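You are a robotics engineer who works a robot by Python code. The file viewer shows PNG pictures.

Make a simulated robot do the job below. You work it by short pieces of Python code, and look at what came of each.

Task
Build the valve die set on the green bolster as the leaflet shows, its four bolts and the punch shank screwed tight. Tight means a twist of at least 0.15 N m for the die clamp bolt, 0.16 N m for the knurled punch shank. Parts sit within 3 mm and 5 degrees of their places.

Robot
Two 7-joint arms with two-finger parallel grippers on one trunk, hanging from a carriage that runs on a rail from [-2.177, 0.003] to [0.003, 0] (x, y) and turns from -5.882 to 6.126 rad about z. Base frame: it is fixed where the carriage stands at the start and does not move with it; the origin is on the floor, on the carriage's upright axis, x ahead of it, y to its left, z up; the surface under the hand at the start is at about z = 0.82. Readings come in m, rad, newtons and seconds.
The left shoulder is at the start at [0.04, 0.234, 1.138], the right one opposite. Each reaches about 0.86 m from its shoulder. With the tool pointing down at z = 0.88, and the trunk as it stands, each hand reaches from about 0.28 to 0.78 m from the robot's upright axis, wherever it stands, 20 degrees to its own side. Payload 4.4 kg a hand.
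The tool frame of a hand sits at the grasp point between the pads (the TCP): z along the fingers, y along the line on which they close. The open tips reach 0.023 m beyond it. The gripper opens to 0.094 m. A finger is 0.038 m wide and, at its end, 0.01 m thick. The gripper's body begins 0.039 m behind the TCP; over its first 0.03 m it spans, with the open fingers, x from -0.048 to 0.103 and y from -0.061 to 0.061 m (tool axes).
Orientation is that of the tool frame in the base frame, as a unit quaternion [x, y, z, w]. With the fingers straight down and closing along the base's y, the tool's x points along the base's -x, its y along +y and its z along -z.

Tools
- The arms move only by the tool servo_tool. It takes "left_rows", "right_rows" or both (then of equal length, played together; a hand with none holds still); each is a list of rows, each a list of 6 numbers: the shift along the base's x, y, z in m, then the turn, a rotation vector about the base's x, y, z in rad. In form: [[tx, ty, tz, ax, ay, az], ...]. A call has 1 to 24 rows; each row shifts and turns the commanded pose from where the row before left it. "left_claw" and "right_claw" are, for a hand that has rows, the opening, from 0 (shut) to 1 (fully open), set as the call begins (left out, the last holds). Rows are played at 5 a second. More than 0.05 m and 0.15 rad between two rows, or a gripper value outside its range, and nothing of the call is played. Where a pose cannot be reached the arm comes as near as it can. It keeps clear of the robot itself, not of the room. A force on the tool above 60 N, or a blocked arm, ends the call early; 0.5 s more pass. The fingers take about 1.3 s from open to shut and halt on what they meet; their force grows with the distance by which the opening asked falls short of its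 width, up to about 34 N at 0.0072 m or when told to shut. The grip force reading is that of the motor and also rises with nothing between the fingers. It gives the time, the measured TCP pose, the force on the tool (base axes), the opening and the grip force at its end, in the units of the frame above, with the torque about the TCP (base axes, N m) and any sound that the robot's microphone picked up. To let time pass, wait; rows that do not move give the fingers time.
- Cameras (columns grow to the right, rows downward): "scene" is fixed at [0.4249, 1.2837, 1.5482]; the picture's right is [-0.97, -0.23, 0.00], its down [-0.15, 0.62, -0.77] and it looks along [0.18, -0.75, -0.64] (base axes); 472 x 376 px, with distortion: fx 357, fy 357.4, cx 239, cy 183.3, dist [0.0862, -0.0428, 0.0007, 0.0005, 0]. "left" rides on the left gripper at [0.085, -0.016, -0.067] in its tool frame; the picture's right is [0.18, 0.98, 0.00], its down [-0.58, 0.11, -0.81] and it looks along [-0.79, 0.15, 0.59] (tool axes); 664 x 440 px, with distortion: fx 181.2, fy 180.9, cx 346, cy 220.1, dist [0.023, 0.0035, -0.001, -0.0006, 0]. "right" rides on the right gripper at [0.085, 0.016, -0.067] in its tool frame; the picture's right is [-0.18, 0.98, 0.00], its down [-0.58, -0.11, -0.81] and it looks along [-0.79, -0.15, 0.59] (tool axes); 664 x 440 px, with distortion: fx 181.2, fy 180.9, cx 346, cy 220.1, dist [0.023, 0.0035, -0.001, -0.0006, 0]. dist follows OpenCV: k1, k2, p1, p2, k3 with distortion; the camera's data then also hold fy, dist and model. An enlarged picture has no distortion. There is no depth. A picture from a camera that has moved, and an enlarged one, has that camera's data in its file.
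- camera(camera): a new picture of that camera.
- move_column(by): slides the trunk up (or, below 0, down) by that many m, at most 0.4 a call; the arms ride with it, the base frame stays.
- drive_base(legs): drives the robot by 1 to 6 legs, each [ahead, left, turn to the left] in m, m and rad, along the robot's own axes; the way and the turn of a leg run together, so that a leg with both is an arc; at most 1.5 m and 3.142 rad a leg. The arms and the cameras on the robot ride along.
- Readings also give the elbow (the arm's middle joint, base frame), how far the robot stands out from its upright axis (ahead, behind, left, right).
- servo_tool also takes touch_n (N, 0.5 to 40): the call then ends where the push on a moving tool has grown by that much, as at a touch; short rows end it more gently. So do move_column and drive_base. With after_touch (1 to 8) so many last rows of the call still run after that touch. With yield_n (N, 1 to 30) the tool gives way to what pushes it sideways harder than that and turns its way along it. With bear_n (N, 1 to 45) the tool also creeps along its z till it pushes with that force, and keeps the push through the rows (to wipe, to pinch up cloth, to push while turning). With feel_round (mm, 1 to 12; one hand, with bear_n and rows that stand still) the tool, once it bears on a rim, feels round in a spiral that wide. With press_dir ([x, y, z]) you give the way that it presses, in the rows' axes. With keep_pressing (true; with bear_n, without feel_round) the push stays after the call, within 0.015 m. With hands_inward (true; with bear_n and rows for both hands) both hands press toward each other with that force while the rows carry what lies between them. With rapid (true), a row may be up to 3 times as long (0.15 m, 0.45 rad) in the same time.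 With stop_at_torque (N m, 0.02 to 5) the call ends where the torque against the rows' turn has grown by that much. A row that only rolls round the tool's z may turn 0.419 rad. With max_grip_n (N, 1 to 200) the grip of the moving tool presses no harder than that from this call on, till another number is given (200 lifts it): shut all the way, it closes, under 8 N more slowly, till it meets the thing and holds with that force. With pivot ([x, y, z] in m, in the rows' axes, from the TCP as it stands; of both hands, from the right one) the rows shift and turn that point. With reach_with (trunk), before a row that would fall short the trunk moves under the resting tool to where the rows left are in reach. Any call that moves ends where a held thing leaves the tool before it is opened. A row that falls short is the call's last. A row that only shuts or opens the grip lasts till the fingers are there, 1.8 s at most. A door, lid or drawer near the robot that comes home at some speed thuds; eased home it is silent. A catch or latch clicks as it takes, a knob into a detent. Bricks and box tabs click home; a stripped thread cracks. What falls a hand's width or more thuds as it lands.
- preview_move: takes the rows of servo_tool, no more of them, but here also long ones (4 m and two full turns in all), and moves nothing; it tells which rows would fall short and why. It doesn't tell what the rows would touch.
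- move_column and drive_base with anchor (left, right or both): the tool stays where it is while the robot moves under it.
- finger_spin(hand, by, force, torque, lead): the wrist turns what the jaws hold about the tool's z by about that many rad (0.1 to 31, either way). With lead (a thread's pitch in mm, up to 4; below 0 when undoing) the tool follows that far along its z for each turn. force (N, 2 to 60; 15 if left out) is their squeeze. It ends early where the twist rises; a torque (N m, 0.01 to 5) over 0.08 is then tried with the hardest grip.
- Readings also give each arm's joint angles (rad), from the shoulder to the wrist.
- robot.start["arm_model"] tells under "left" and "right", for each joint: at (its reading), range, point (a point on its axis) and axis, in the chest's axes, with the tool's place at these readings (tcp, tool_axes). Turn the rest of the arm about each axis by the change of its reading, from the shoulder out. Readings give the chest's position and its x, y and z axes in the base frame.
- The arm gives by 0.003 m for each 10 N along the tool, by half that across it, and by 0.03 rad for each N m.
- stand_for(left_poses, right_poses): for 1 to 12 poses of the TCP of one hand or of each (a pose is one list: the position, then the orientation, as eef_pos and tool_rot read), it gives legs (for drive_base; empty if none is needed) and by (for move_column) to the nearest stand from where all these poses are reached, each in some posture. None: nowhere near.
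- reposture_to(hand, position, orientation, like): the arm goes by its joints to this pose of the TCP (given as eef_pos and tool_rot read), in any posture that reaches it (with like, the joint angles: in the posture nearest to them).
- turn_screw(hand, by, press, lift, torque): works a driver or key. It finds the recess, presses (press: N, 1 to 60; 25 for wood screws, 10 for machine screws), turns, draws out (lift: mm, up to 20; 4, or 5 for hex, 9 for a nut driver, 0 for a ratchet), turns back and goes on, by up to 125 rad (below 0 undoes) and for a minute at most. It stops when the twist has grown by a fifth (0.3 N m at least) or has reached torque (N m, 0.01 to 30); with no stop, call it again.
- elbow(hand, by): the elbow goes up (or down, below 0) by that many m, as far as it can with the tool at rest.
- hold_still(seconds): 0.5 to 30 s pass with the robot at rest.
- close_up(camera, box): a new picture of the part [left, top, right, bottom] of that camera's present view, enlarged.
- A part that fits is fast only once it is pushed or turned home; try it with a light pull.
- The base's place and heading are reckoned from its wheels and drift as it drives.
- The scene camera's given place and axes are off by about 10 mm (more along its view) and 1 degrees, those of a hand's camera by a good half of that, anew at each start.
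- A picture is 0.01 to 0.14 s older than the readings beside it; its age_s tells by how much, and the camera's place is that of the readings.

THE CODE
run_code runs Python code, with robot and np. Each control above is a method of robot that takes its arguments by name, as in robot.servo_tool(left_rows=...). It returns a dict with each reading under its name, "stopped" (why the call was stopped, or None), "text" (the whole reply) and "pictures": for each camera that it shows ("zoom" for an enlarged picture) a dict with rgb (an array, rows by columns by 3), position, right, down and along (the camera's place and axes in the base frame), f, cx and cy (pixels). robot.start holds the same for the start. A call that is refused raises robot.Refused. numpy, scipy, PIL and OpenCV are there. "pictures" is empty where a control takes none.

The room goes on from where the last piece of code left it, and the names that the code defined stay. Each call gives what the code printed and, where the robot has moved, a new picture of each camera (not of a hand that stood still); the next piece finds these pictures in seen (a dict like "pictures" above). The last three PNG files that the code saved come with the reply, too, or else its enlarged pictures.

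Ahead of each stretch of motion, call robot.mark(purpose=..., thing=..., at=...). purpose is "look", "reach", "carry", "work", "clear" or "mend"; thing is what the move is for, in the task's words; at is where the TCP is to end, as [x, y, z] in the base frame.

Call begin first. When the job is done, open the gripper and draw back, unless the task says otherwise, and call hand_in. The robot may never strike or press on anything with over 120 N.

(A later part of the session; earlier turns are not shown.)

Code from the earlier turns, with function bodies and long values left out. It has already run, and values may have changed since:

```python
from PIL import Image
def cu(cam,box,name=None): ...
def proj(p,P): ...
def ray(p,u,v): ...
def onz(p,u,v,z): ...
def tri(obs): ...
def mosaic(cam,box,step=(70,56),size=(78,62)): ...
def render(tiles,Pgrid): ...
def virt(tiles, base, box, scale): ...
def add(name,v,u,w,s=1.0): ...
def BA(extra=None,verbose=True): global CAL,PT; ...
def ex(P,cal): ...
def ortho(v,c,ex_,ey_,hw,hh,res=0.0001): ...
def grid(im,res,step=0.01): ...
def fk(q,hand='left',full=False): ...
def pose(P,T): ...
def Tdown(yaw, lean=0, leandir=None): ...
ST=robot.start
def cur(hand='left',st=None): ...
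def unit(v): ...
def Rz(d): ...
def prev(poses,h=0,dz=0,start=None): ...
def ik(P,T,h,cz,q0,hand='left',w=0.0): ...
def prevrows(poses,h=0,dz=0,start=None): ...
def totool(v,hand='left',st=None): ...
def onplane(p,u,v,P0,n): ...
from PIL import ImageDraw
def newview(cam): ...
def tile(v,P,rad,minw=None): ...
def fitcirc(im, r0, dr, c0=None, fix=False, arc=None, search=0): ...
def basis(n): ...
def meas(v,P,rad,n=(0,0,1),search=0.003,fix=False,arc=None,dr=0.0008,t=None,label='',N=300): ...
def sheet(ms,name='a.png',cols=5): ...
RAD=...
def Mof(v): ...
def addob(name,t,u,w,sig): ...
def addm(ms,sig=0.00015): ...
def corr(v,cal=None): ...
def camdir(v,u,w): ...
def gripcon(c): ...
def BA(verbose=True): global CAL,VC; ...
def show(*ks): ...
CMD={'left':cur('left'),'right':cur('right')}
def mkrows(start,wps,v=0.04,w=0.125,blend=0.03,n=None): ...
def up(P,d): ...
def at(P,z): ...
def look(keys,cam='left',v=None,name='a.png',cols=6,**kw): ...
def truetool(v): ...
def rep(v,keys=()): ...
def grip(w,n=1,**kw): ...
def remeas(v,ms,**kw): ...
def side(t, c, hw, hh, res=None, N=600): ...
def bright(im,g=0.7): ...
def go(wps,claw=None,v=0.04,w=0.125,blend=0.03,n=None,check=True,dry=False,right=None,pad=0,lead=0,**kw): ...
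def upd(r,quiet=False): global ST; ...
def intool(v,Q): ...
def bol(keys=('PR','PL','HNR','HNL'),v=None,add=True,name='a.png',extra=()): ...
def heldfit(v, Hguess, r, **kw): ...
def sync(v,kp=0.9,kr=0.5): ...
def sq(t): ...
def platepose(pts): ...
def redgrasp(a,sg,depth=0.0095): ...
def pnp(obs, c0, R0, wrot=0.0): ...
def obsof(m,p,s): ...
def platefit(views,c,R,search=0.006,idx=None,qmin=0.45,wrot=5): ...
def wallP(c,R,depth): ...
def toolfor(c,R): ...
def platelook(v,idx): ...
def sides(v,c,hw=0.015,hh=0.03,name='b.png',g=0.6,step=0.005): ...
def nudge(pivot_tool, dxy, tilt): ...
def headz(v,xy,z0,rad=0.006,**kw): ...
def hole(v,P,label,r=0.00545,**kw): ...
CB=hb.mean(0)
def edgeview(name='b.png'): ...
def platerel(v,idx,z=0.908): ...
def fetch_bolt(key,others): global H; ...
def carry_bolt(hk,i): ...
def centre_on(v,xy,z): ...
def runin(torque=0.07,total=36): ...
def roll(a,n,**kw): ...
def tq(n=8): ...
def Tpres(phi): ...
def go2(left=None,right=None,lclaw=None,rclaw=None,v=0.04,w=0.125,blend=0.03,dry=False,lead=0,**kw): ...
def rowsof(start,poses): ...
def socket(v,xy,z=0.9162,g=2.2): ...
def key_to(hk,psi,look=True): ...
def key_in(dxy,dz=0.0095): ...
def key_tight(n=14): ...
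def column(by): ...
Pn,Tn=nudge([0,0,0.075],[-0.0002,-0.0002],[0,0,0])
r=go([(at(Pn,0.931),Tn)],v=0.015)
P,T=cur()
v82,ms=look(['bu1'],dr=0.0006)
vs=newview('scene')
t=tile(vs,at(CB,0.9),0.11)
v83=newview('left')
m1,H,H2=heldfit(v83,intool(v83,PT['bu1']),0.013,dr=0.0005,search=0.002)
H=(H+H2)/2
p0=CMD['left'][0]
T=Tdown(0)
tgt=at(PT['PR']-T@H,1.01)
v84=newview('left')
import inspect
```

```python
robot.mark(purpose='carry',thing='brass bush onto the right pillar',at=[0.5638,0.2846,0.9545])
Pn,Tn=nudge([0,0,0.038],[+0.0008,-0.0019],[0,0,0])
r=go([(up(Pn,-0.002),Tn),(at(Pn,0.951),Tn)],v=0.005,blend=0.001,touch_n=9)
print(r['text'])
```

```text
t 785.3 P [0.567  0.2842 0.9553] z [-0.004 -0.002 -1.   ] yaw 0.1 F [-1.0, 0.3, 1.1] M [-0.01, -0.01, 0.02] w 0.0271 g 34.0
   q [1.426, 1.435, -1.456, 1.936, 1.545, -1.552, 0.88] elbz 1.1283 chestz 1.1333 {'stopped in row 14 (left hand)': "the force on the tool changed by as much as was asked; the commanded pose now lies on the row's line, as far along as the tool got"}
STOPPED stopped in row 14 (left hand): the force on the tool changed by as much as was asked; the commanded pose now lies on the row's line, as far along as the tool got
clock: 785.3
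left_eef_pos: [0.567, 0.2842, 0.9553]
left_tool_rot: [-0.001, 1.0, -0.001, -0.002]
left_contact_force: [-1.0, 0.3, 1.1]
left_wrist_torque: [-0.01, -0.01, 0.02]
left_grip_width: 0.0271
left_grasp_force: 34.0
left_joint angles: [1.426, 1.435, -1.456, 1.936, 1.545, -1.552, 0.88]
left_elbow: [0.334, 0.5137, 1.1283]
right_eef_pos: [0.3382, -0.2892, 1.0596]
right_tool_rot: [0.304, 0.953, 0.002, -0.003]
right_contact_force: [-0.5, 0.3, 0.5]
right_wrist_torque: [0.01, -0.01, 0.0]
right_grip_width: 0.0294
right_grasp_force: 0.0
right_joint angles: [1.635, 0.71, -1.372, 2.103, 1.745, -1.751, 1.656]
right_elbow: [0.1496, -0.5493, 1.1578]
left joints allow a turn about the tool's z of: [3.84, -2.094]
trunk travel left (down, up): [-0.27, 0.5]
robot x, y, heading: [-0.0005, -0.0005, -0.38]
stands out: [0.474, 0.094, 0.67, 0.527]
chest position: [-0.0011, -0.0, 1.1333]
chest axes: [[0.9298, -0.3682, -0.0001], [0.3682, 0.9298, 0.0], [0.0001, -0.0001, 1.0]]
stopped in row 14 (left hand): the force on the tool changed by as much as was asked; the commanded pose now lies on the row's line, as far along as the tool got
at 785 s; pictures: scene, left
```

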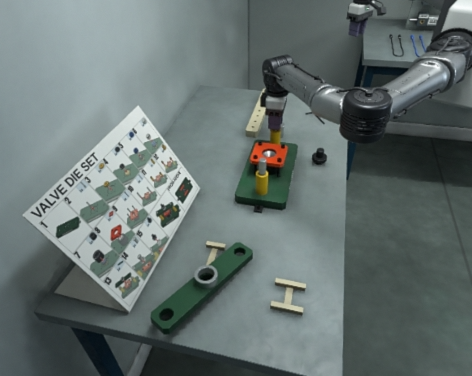

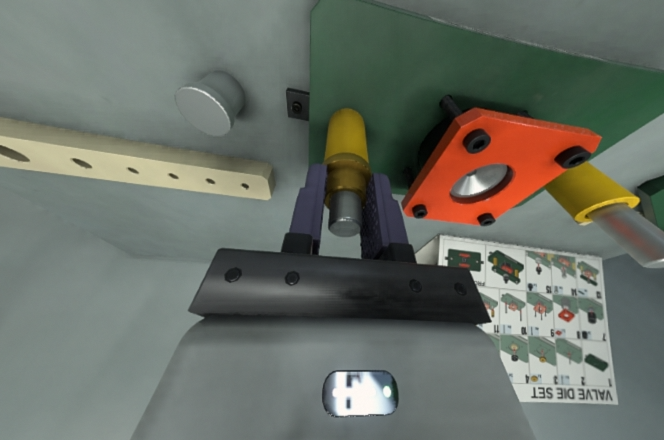

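```python
v=newview('left')
t,t2,a,a2=sides(v,np.array([0.5636,0.2846,0.93]),hh=0.045,hw=0.03)
Image.fromarray(bright(t2['rgb'],0.6)).save('a.png')
```

```text
axes [-0.9916 -0.1294  0.    ] [ 0.1648 -0.9863  0.    ]
at 785 s; pictures: b.png, a.png
```

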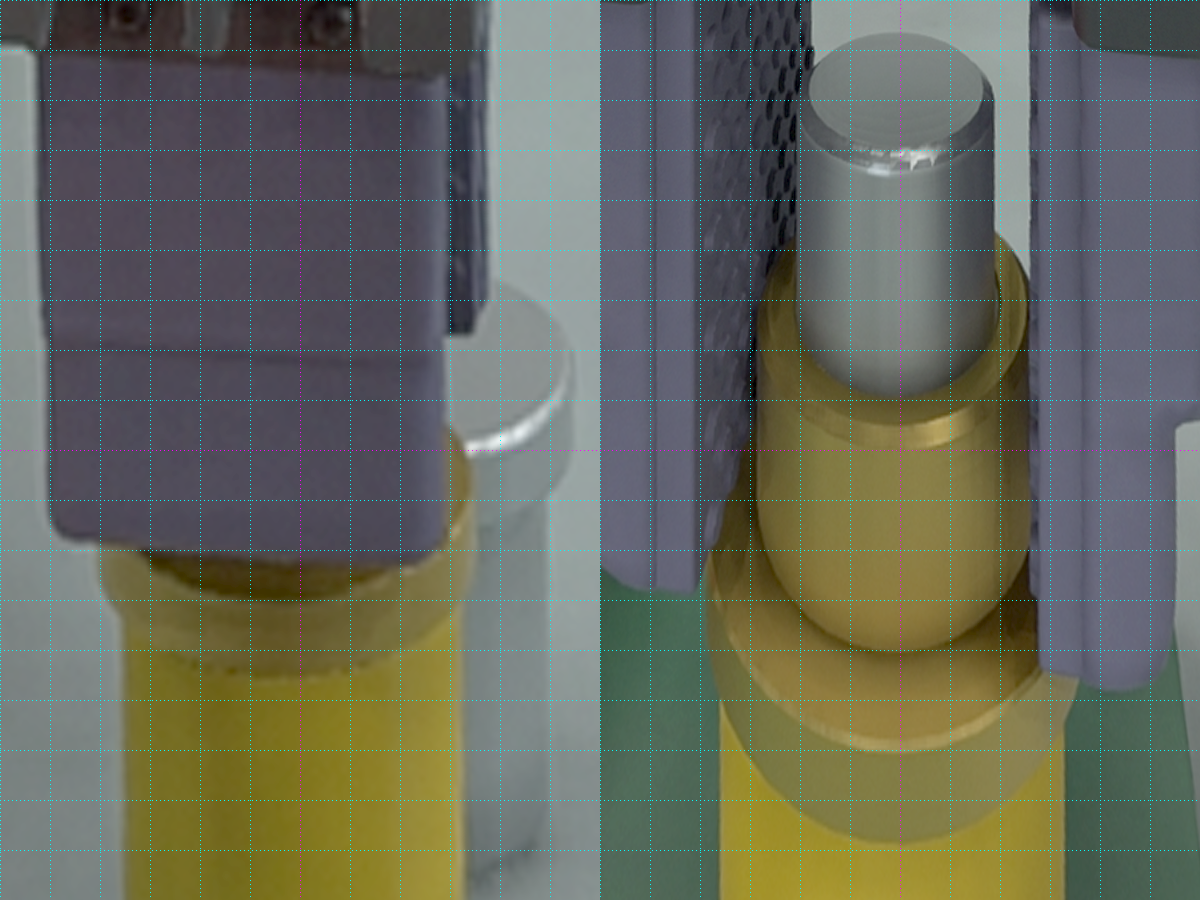

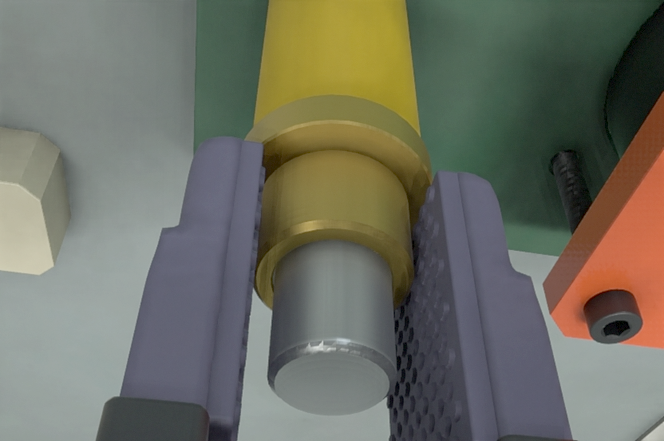

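```python
robot.mark(purpose='clear',thing='brass bush on the right pillar',at=[0.565,0.2846,1.01])
P0,T0=CMD['left'];T=Tdown(0)
robot.mark(purpose='reach',thing='second brass bush',at=[0.4462,-0.0962,0.888])
b=PT['bu2']
r=go([(at(P0,1.02),T),(np.array([b[0]+0.02,b[1]+0.06,0.97]),T),(at(b,0.92),T),(at(b,0.888),T)],claw=0.046,lead=3,v=0.035,blend=0.015)
v,ms=look(['bu2'],dr=0.0006,search=0.005)
print(np.round(truetool(v)[0],4))
```

```text
t 790.3 P [ 0.4438 -0.0956  0.8873] z [ 0.006  0.002 -1.   ] yaw 0.2 F [0.2, -0.4, -1.1] M [-0.01, -0.01, -0.01] w 0.0461 g 0.0
   q [1.356, 0.517, -1.557, 1.95, 1.356, -1.557, 1.815] elbz 1.0618 chestz 1.1345 {}
   err mm [-2.4  0.6 -0.7] mrad [ 2. -6.  4.]
bu2 [-0.8 -0.1]; 
[ 0.4445 -0.0962  0.8872]
at 790 s; pictures: scene, left, a.png
```

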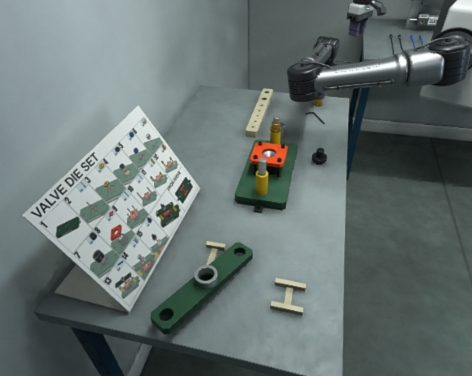

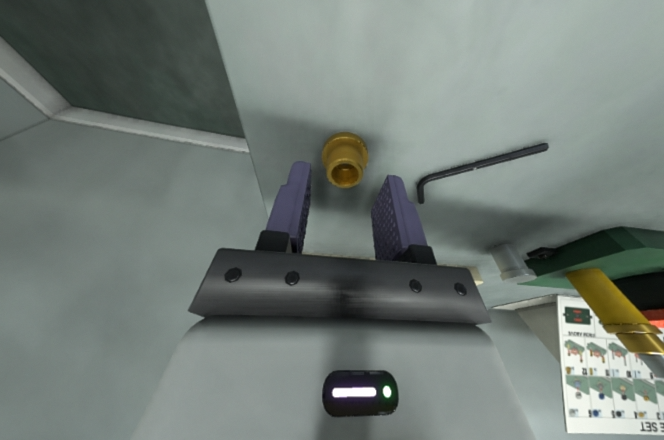

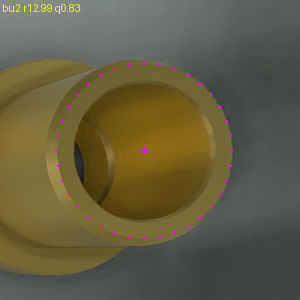

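```python
Q=ms[0]['Q'];P,Tt=truetool(v);Pc,Tc=CMD['left']
d=(Q-P)[:2]
robot.mark(purpose='reach',thing='second brass bush',at=[Q[0],Q[1],0.858])
Pg=np.r_[Pc[:2]+d*0.8,0.8585]
r=go([(Pg,Tc)],v=0.012,touch_n=8)
if not r['stopped']:
    r=grip(0.0)
    v=newview('left');print(np.round(truetool(v)[0],4))
    m,H,H2=heldfit(v,np.array([0,0,0.0113]),0.013,dr=0.0006,search=0.004)
    sheet([m],'a.png',1)
```

```text
t 792.0 P [ 0.4455 -0.0981  0.8589] z [ 0.006  0.002 -1.   ] yaw 0.2 F [0.5, 0.4, -0.2] M [0.0, 0.02, -0.01] w 0.0461 g 0.1
   q [1.311, 0.508, -1.583, 1.92, 1.304, -1.522, 1.801] elbz 1.0436 chestz 1.1345 {}
   err mm [-1.4 -1.8  0.4] mrad [ 2. -6.  4.]
t 793.1 P [ 0.4456 -0.0982  0.8589] z [ 0.006  0.002 -1.   ] yaw 0.2 F [0.2, 0.7, 0.7] M [0.0, 0.03, 0.01] w 0.027 g 34.0
   q [1.311, 0.508, -1.583, 1.92, 1.304, -1.524, 1.801] elbz 1.0471 chestz 1.1345 {'left_mean force': [0.02, -0.04, 0.32]}
[ 0.4438 -0.0962  0.8583]
held in tool [-0.28 -0.08 11.3 ] r 12.94 q 0.74 by size [-0.67 -0.02 11.65]
at 793 s; pictures: scene, left, a.png
```

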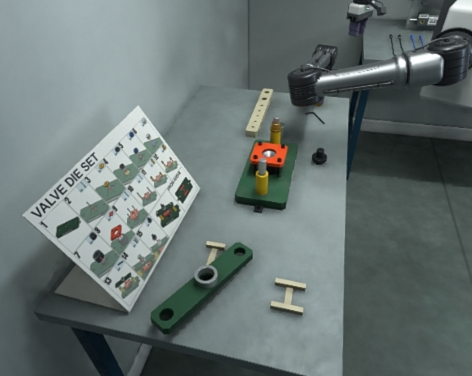

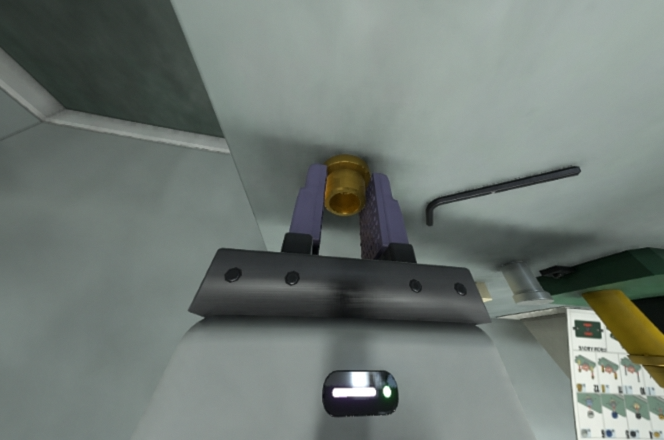

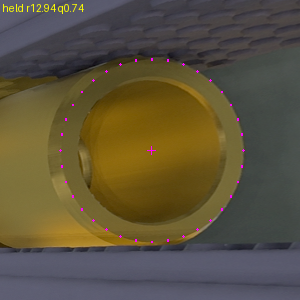

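```python
PLp=PT['PL']
robot.mark(purpose='carry',thing='second brass bush onto the left pillar',at=[PLp[0],PLp[1],0.9545])
P0,T0=CMD['left'];T=Tdown(0)
r=go([(at(P0,0.93),T),(np.array([0.49,0.13,1.027]),T),(at(PLp,1.027),T),(at(PLp,1.0105),T)],v=0.04,blend=0.03)
v=newview('left');print(np.round(truetool(v)[0],4))
t,t2,a,a2=sides(v,np.array([PLp[0],PLp[1],0.97]),hh=0.03,hw=0.022)
```

```text
t 797.6 P [0.563  0.5147 1.0113] z [ 0.006  0.002 -1.   ] yaw 0.2 F [-0.1, -0.3, -0.7] M [-0.02, 0.01, 0.0] w 0.027 g 34.0
   q [1.487, 1.717, -1.391, 1.578, 1.58, -1.662, 0.243] elbz 1.1369 chestz 1.1343 {}
   err mm [-0.7 -0.2  0.8] mrad [ 2. -6.  4.]
[0.5624 0.5139 1.01  ]
axes [-0.9859 -0.1674  0.    ] [ 0.1782 -0.984   0.    ]
at 798 s; pictures: scene, left, b.png
```

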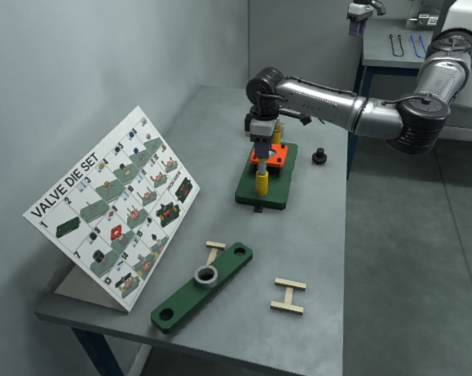

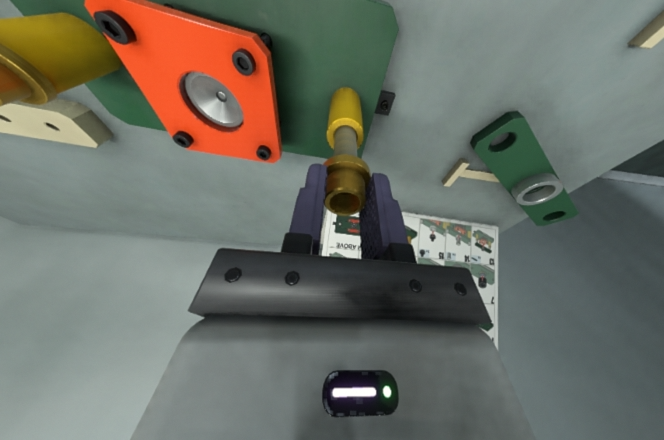

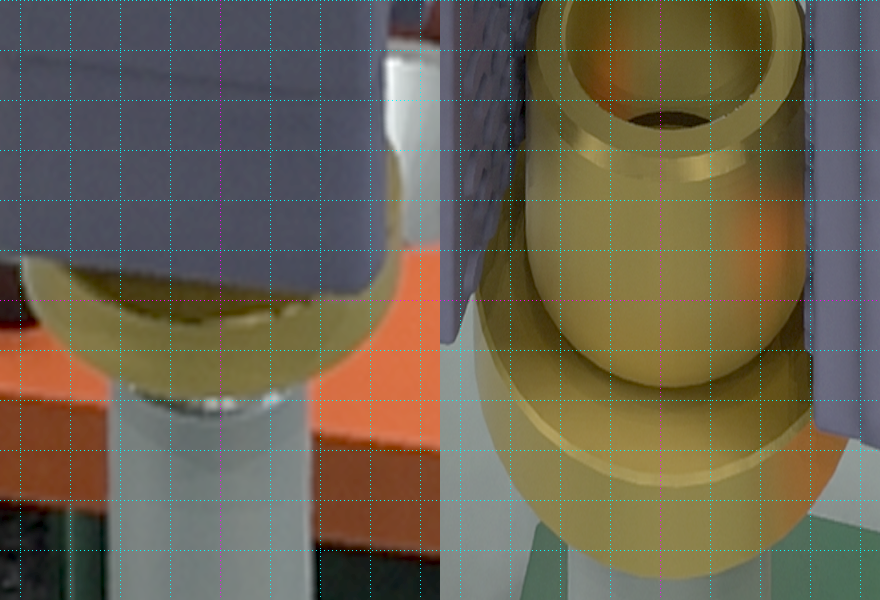

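```python
Pn,Tn=CMD['left']
r=go([(at(Pn,0.951),Tn)],v=0.005,blend=0.001,touch_n=9)
v=newview('left')
t,t2,a,a2=sides(v,np.array([PLp[0],PLp[1],0.93]),hh=0.04,hw=0.028)
```

```text
t 801.0 P [0.5625 0.5126 0.9571] z [ 0.006  0.002 -1.   ] yaw 0.2 F [0.2, -0.3, -0.1] M [-0.03, -0.02, 0.01] w 0.027 g 34.4
   q [1.407, 1.721, -1.478, 1.585, 1.592, -1.494, 0.244] elbz 1.1421 chestz 1.1342 {'stopped in row 14 (left hand)': "the force on the tool changed by as much as was asked; the commanded pose now lies on the row's line, as far along as the tool got"}
STOPPED stopped in row 14 (left hand): the force on the tool changed by as much as was asked; the commanded pose now lies on the row's line, as far along as the tool got
axes [-0.9859 -0.1674  0.    ] [ 0.1742 -0.9847  0.    ]
at 801 s; pictures: scene, left, b.png
```

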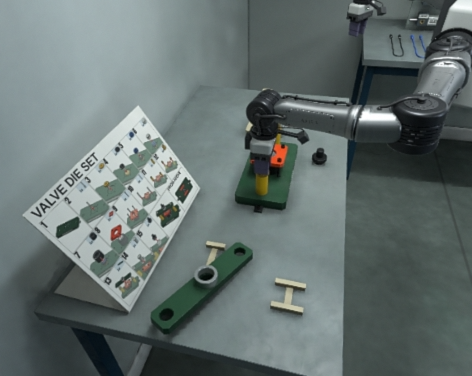

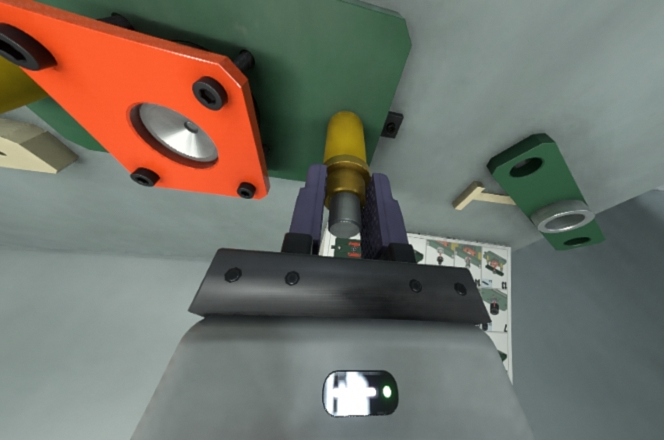

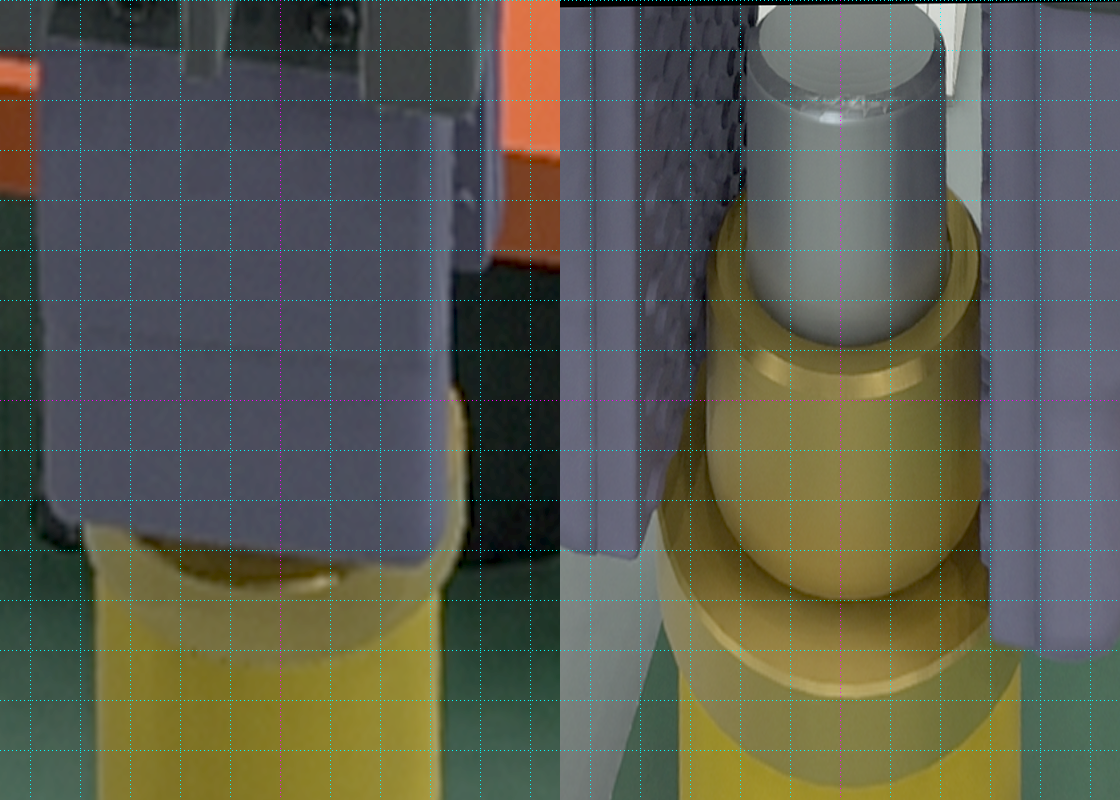

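```python
robot.mark(purpose='work',thing='second brass bush, pressed home',at=[PLp[0],PLp[1],0.955])
Pb=cur()[0].copy()
r=upd(robot.servo_tool(left_rows=[[0,0,-0.002,0,0,0]]*7+[[0.]*6]*3))
print(np.round((cur()[0]-Pb)*1000,1),r.get('left_mean force'))
v=newview('left')
t,t2,a,a2=sides(v,np.array([PLp[0],PLp[1],0.93]),hh=0.04,hw=0.028)
```

```text
t 803.1 P [0.5637 0.5148 0.9506] z [ 0.014  -0.002  -0.9999] yaw 0.0 F [-2.4, -4.5, 17.2] M [-0.09, 0.04, 0.01] w 0.027 g 34.4
   q [1.395, 1.721, -1.489, 1.583, 1.595, -1.468, 0.241] elbz 1.1421 chestz 1.1343 {'left_mean force': [-1.92, -3.77, 17.85]}
[ 1.2  2.2 -6.5] [-1.92, -3.77, 17.85]
axes [-0.9859 -0.1674  0.    ] [ 0.1575 -0.9875  0.    ]
at 803 s; pictures: scene, left, b.png
```

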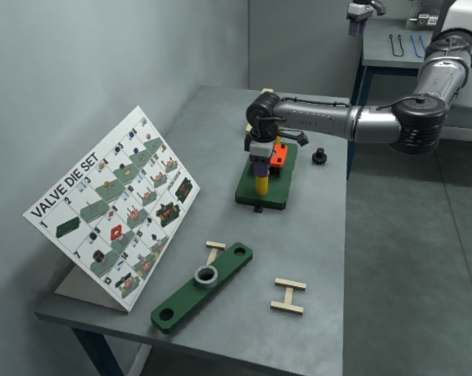

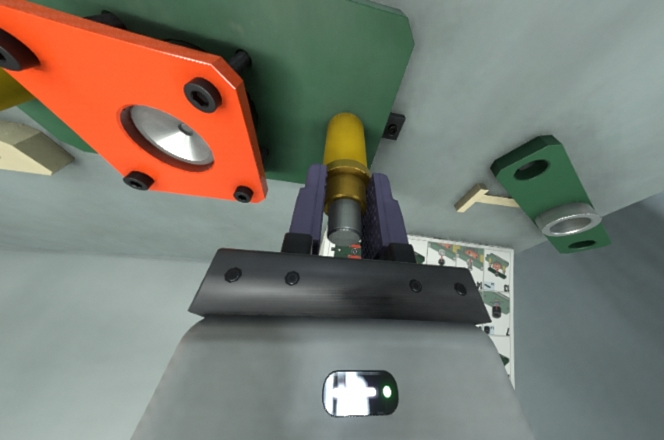

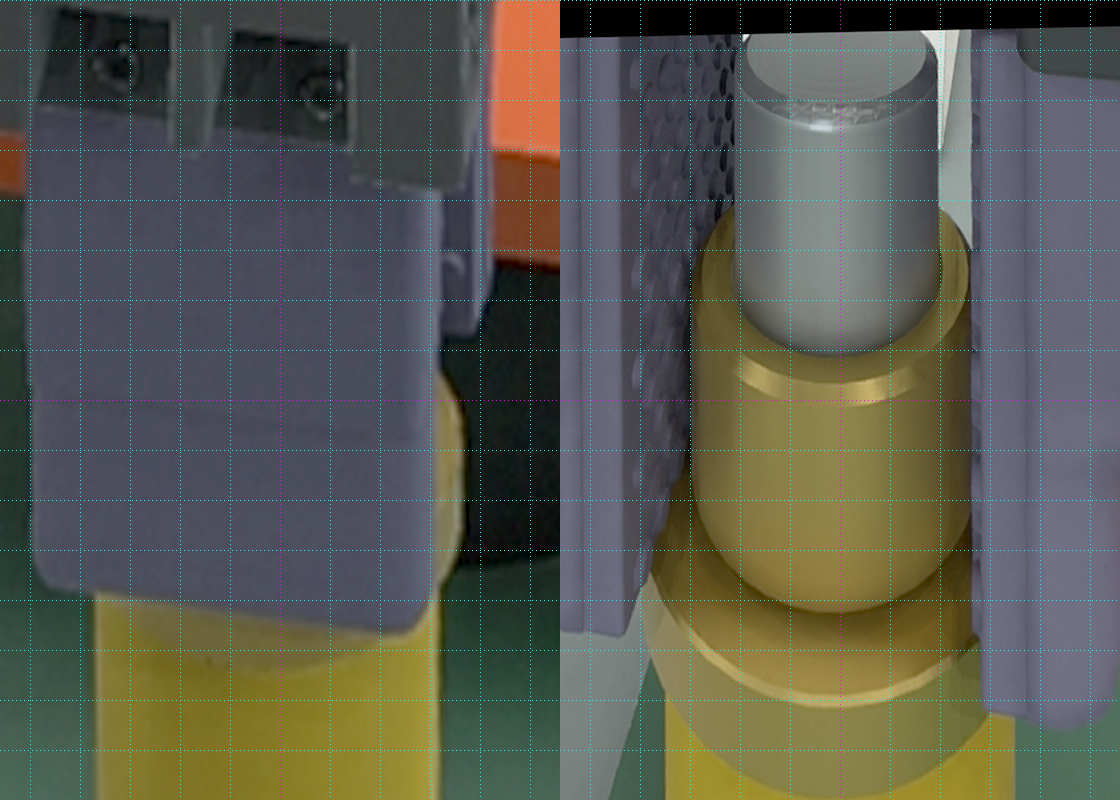

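```python
r=upd(robot.hold_still(seconds=1.0));print(r.get('left_mean force'))
v=newview('left');vs=newview('scene')
c=PT['boss']
t=tile(v,c-[0,0,0.015],0.17);ts=tile(vs,c-[0,0,0.015],0.2)
Image.fromarray(bright(t['rgb'],0.7)).resize((1328,880)).save('a.png');Image.fromarray(bright(ts['rgb'],0.7)).resize((1180,940)).save('b.png')
```

```text
t 804.1 P [0.5637 0.5148 0.9506] z [ 0.014  -0.002  -0.9999] yaw 0.0 F [-3.3, -4.0, 17.2] M [-0.09, 0.02, -0.03] w 0.027 g 34.3
   q [1.395, 1.721, -1.489, 1.583, 1.595, -1.468, 0.241] elbz 1.1421 chestz 1.1342 {'left_mean force': [-1.68, -3.76, 17.83]}
[-1.68, -3.76, 17.83]
at 804 s; pictures: scene, a.png, b.png
```

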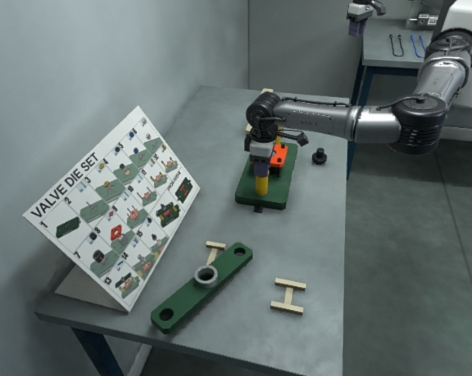

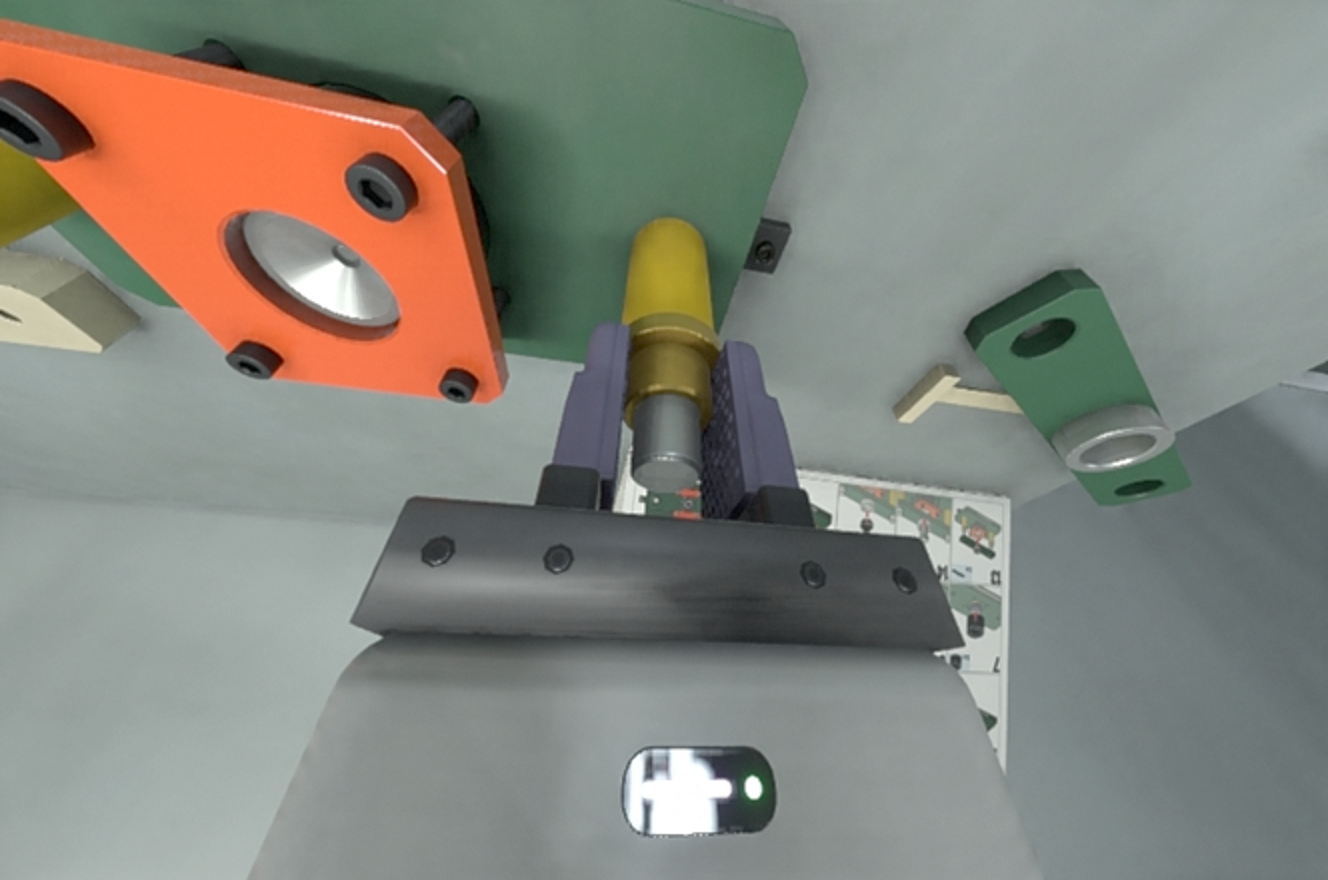

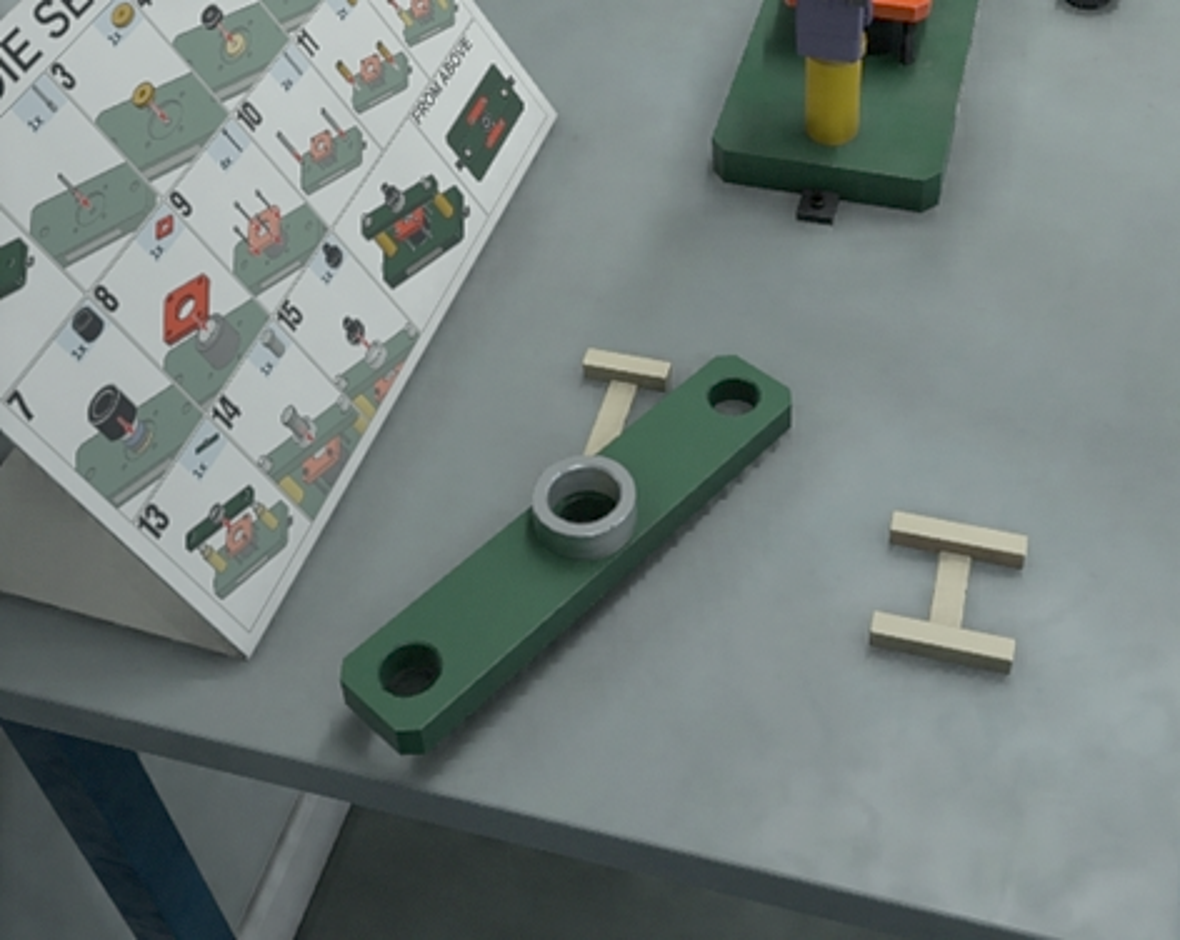

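```python
A,B=PT['barR'],PT['barL'];u=unit(B-A);w_=unit(np.cross([0,0,1],u));nb=np.cross(u,w_);Cb=(A+B)/2
print(u,w_,nb,Cb,np.linalg.norm(B-A))
ims=[]
for k in(-0.1,0,0.1):
    c=Cb+k*u;ts=tile(vs,c,0.075);ims.append(ortho(corr(ts),c,u,-w_,0.05,0.07,0.00025)[:560,:400])
im1=grid(bright(np.hstack(ims),0.7),0.00025,0.01)
ims=[]
for k in(-0.1,0,0.1):
    c=Cb+k*u;ts=tile(v,c,0.075);ims.append(ortho(corr(ts),c,u,-w_,0.05,0.07,0.00025)[:560,:400])
im2=grid(bright(np.hstack(ims),0.7),0.00025,0.01)
Image.fromarray(np.vstack([im1,im2])).save('a.png')
ts=tile(vs,np.array([0.55,0.68,0.82]),0.33)
im=ortho(corr(ts),[0.55,0.65,0.8205],[0,-1,0],[-1,0,0],0.42,0.3,0.000625)
Image.fromarray(grid(bright(im,0.7),0.000625,0.05)).save('b.png')
```

```text
[0.4576 0.8853 0.0828] [-0.8884  0.4591  0.    ] [-0.038  -0.0736  0.9966] [0.6297 0.8382 0.8515] 0.23102437881739454
at 804 s; pictures: a.png, b.png
```

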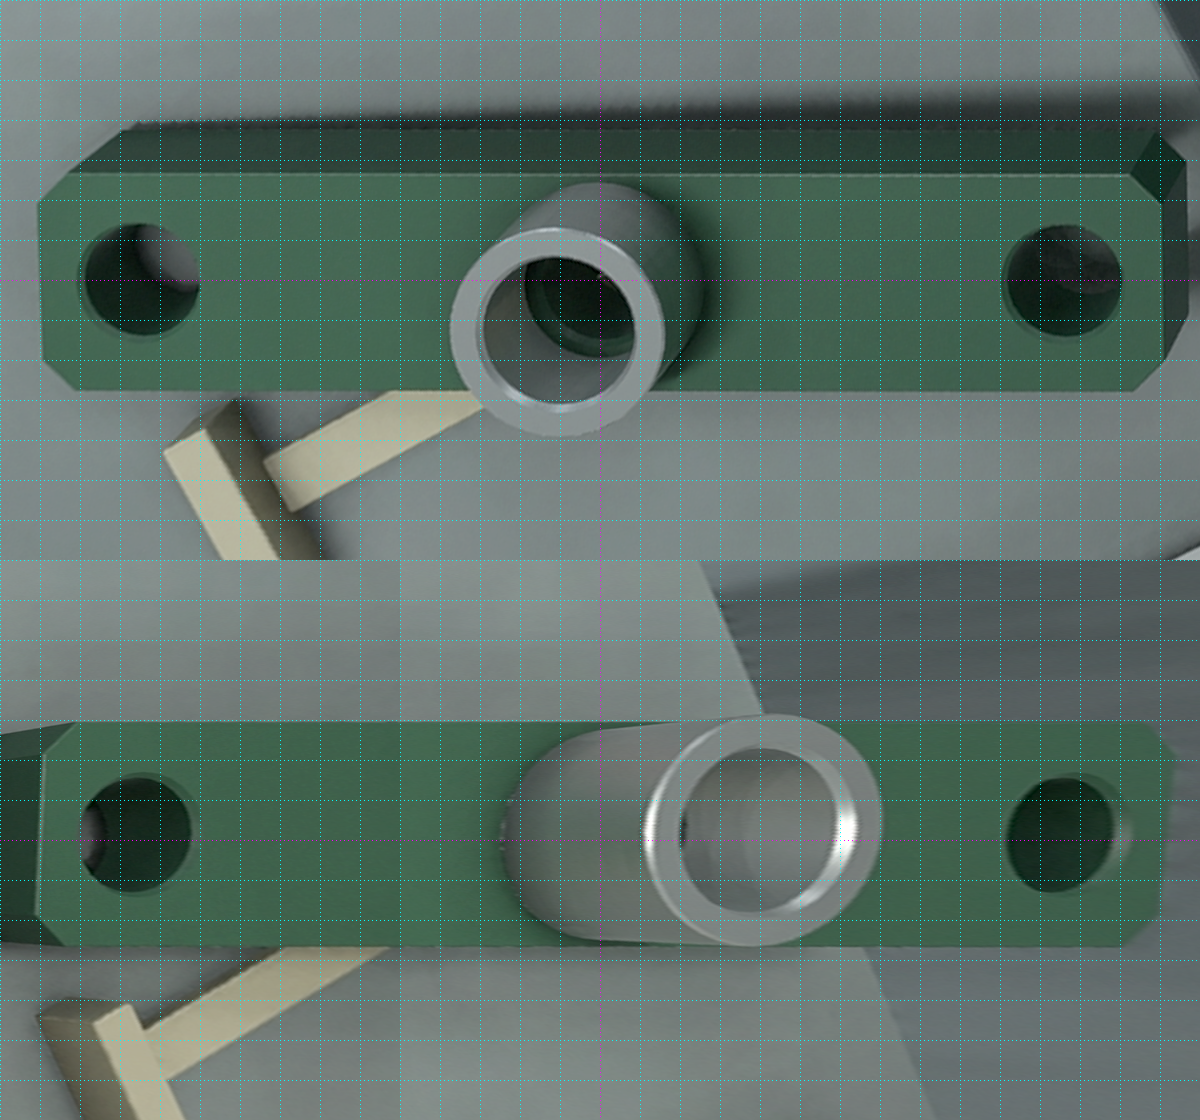

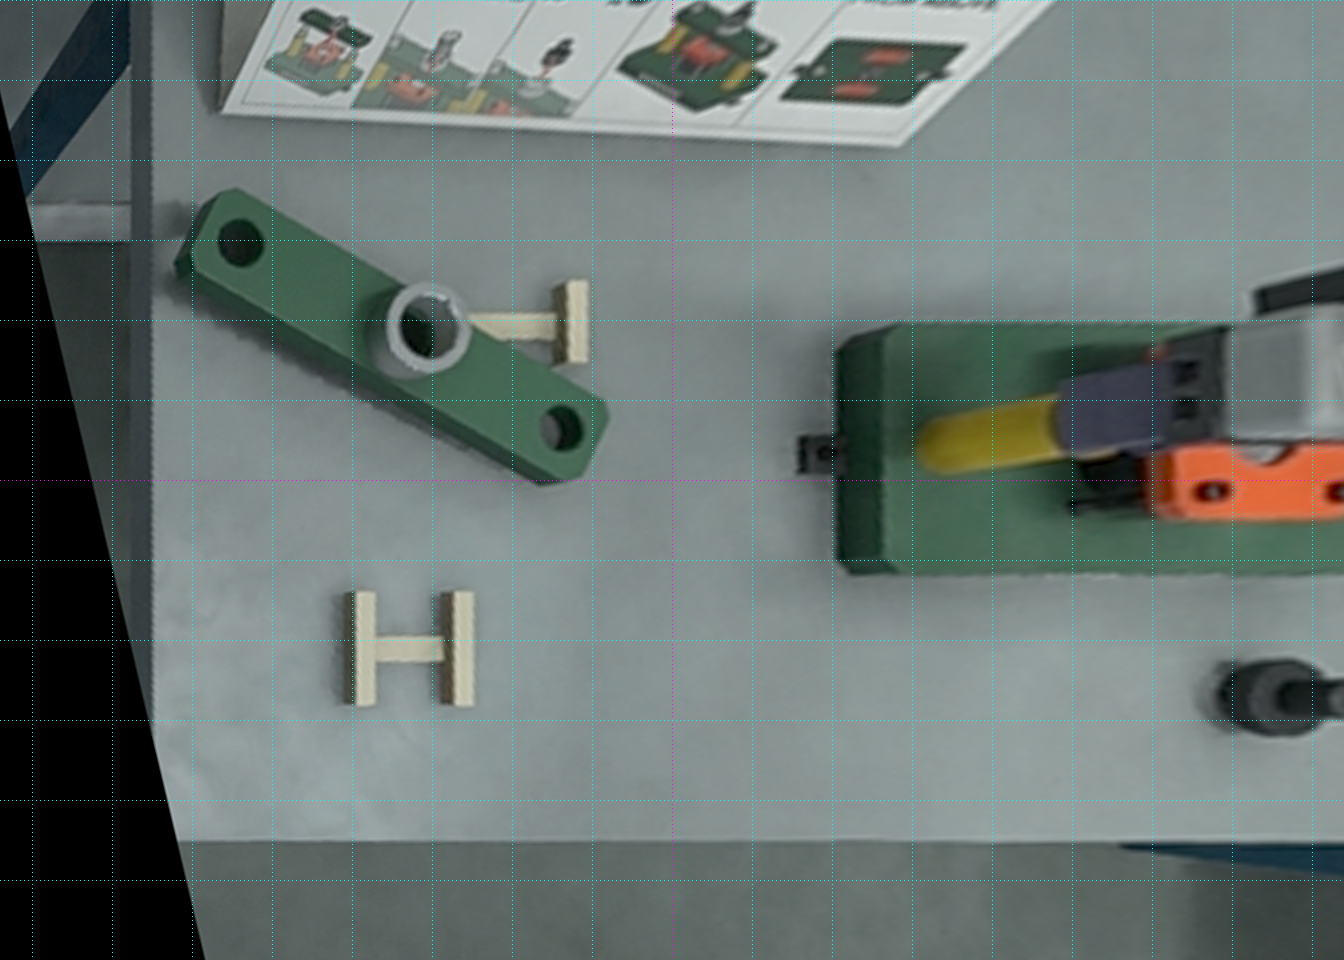

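```python
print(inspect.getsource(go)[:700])
uh=unit(np.r_[u[:2],0]);az=np.degrees(np.arctan2(u[1],u[0]));print(az)
N0=(Cb+u*-0.127)[:2];F0=(Cb+u*0.14)[:2];L=np.linalg.norm(F0-N0)
from scipy.interpolate import CubicSpline
def tract(pts,N0,F0,n=400):
    pts=np.vstack([N0,pts]);s=np.r_[0,np.cumsum(np.linalg.norm(np.diff(pts,axis=0),axis=1))]
    Ns=CubicSpline(s,pts,bc_type='natural')(np.linspace(0,s[-1],n));F=F0.copy();out=[];L=np.linalg.norm(F0-N0)
    for N in Ns:
        d=(F-N)/np.linalg.norm(F-N);F=N+L*d;out.append((N,np.degrees(np.arctan2(d[1],d[0]))))
    return out
tr=tract([(0.47,0.62),(0.405,0.53),(0.395,0.45),(0.42,0.385)],N0,F0)
S=1500;I=Image.new('RGB',(900,1150),'white');d=ImageDraw.Draw(I);px=lambda p:((p[0]-0.25)*S,(1.0-p[1])*S)
def rect(x0,x1,y0,y1,c): d.polygon([px((x0,y0)),px((x1,y0)),px((x1,y1)),px((x0,y1))],outline=c)
rect(0.492,0.636,0.252,0.548,'green');rect(0.554,0.578,0.548,0.572,'black');rect(0.408,0.48,0.785,0.857,'brown');rect(0.619,0.671,0.7145,0.7275,'brown');rect(0.619,0.671,0.868,0.881,'brown');rect(0.389,0.437,0.272,0.32,'black');rect(0.325,0.84,0.24,0.975,'gray')
for N,a in tr[::40]+[tr[-1]]:
    e=np.array([np.cos(np.radians(a)),np.sin(np.radians(a))]);f=np.array([-e[1],e[0]])
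    d.polygon([px(N-0.013*e+0.027*f),px(N-0.013*e-0.027*f),px(N+0.267*e-0.027*f),px(N+0.267*e+0.027*f)],outline='blue');print(np.round(N,3),round(a,1))
I.save('a.png')
q0=np.array(ST['left_joint angles'])
for lean in(5,10,15):
    T=Tdown(az,lean);P=at(np.r_[N0,0],0.826)-0.024*T[:,2]
    q,e=ik(P,T,-21.6,1.134,q0);print(lean,P,np.round(q,2),round(e,4),prevrows([(P-0.05*T[:,2],T),(P,T)]))
```

```text
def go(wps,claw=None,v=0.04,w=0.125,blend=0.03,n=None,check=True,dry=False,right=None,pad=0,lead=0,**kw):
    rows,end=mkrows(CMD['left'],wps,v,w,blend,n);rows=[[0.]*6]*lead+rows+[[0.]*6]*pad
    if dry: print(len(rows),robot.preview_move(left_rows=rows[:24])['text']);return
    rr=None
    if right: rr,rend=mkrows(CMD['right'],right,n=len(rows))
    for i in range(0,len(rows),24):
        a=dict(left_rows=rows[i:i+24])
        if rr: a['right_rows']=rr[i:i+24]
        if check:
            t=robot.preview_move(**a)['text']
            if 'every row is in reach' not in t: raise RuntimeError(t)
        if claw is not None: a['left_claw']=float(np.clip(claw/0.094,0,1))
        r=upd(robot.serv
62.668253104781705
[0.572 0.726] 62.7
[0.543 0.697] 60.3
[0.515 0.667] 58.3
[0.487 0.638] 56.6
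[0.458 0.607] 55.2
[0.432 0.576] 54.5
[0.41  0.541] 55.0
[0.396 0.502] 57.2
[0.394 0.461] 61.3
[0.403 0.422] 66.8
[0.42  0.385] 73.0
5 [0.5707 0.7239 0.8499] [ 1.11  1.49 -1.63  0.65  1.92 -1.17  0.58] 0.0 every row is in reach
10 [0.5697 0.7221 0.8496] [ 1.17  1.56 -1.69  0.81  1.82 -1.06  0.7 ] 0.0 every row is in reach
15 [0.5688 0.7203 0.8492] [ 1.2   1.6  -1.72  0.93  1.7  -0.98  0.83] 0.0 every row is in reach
at 804 s; pictures: scene, a.png
```

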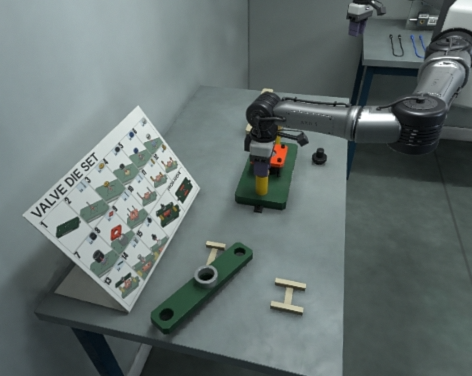

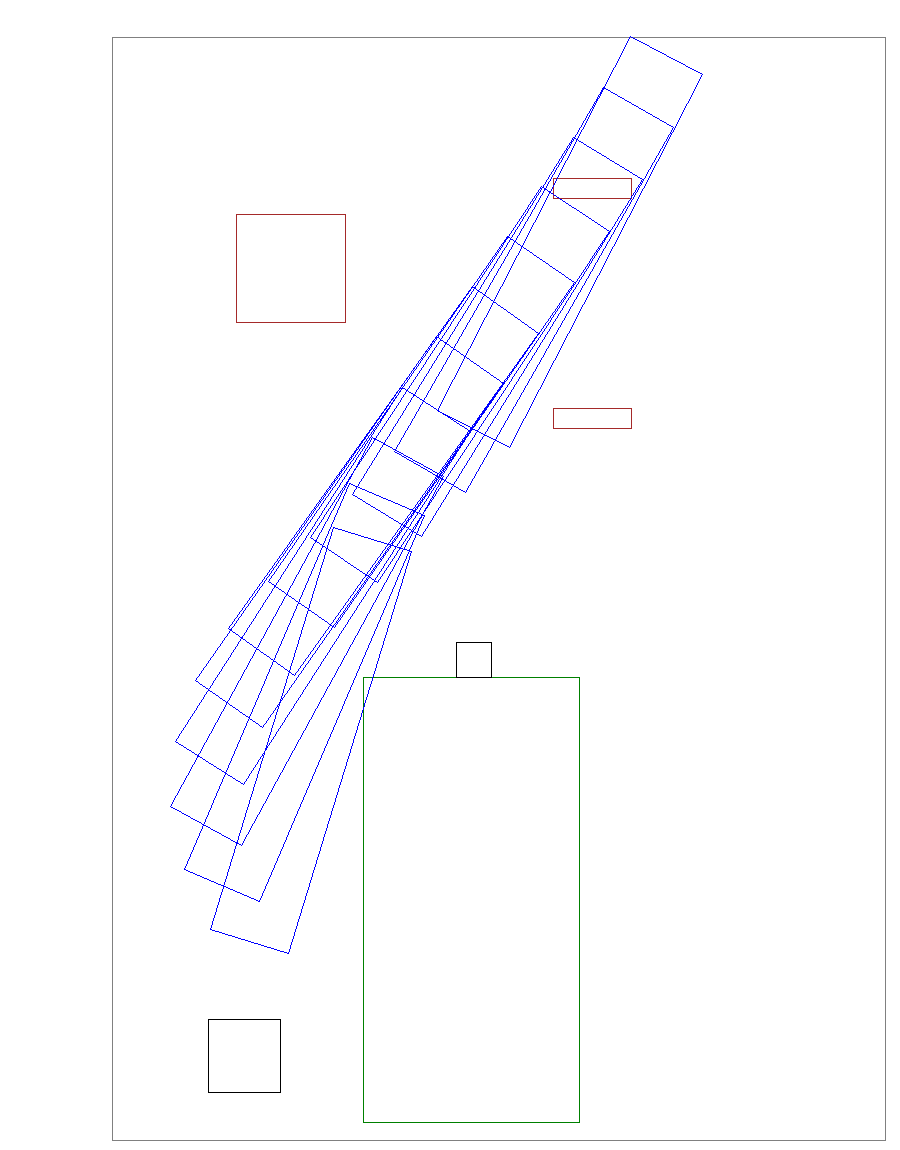

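```python
robot.mark(purpose='clear',thing='second brass bush',at=[0.5637,0.515,1.0])
upd(robot.servo_tool(left_rows=[[0,0,0.004,0,0,0],[0,0,0.0035,0,0,0]]))
Pc,Tc=CMD['left'];CMD['left']=(up(Pc,-0.0065),Tc)
Tg=Tdown(az,5);Pg=at(np.r_[N0,0],0.8255)-0.024*Tg[:,2]
robot.mark(purpose='reach',thing='green bar, near end',at=Pg.tolist())
P0,T0=CMD['left']
r=go([(at(P0,1.012),T0),(np.array([0.567,0.66,0.985]),Tdown(45,3)),(Pg-0.075*Tg[:,2],Tg),(Pg-0.035*Tg[:,2],Tg)],claw=0.066,lead=3,v=0.035,blend=0.014)
RAD['barR']=0.0153;RAD['barL']=0.0153;RAD['boss']=0.0252
v,ms=look(['barR','boss','barL'],n=nb,dr=0.0006,search=0.005)
print(truetool(v))
t=tile(v,Cb+u*-0.11,0.06)
Image.fromarray(grid(bright(ortho(corr(t),Cb+u*-0.11,-w_,-u,0.07,0.06,0.000125),0.7),0.000125,0.01)).save('b.png')
```

```text
t 804.8 P [0.5621 0.5148 0.9501] z [ 0.01   -0.002  -0.9999] yaw 0.2 F [0.6, -1.1, 0.7] M [-0.05, -0.02, 0.0] w 0.027 g 34.0
   q [1.393, 1.721, -1.484, 1.581, 1.593, -1.473, 0.241] elbz 1.1365 chestz 1.1328 {}
t 809.9 P [0.5677 0.7234 0.8839] z [ 0.0372  0.0737 -0.9966] yaw 62.2 F [-0.1, -0.6, -0.3] M [0.0, -0.02, 0.02] w 0.0662 g 0.0
   q [1.182, 1.548, -1.564, 0.724, 1.808, -1.248, 0.616] elbz 1.1177 chestz 1.1331 {}
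   err mm [-1.6  2.2 -0.4] mrad [-3.4  3.5 -8.7]
barR [-0.8  0.3]; boss [1.5 1.6]; barL [-0.3  2.1]; 
(array([0.5673, 0.7238, 0.8828]), array([[-0.4643, -0.8849,  0.0374],
       [-0.8818,  0.4658,  0.0737],
       [-0.0826,  0.0012, -0.9966]]))
at 810 s; pictures: scene, left, a.png, b.png
```

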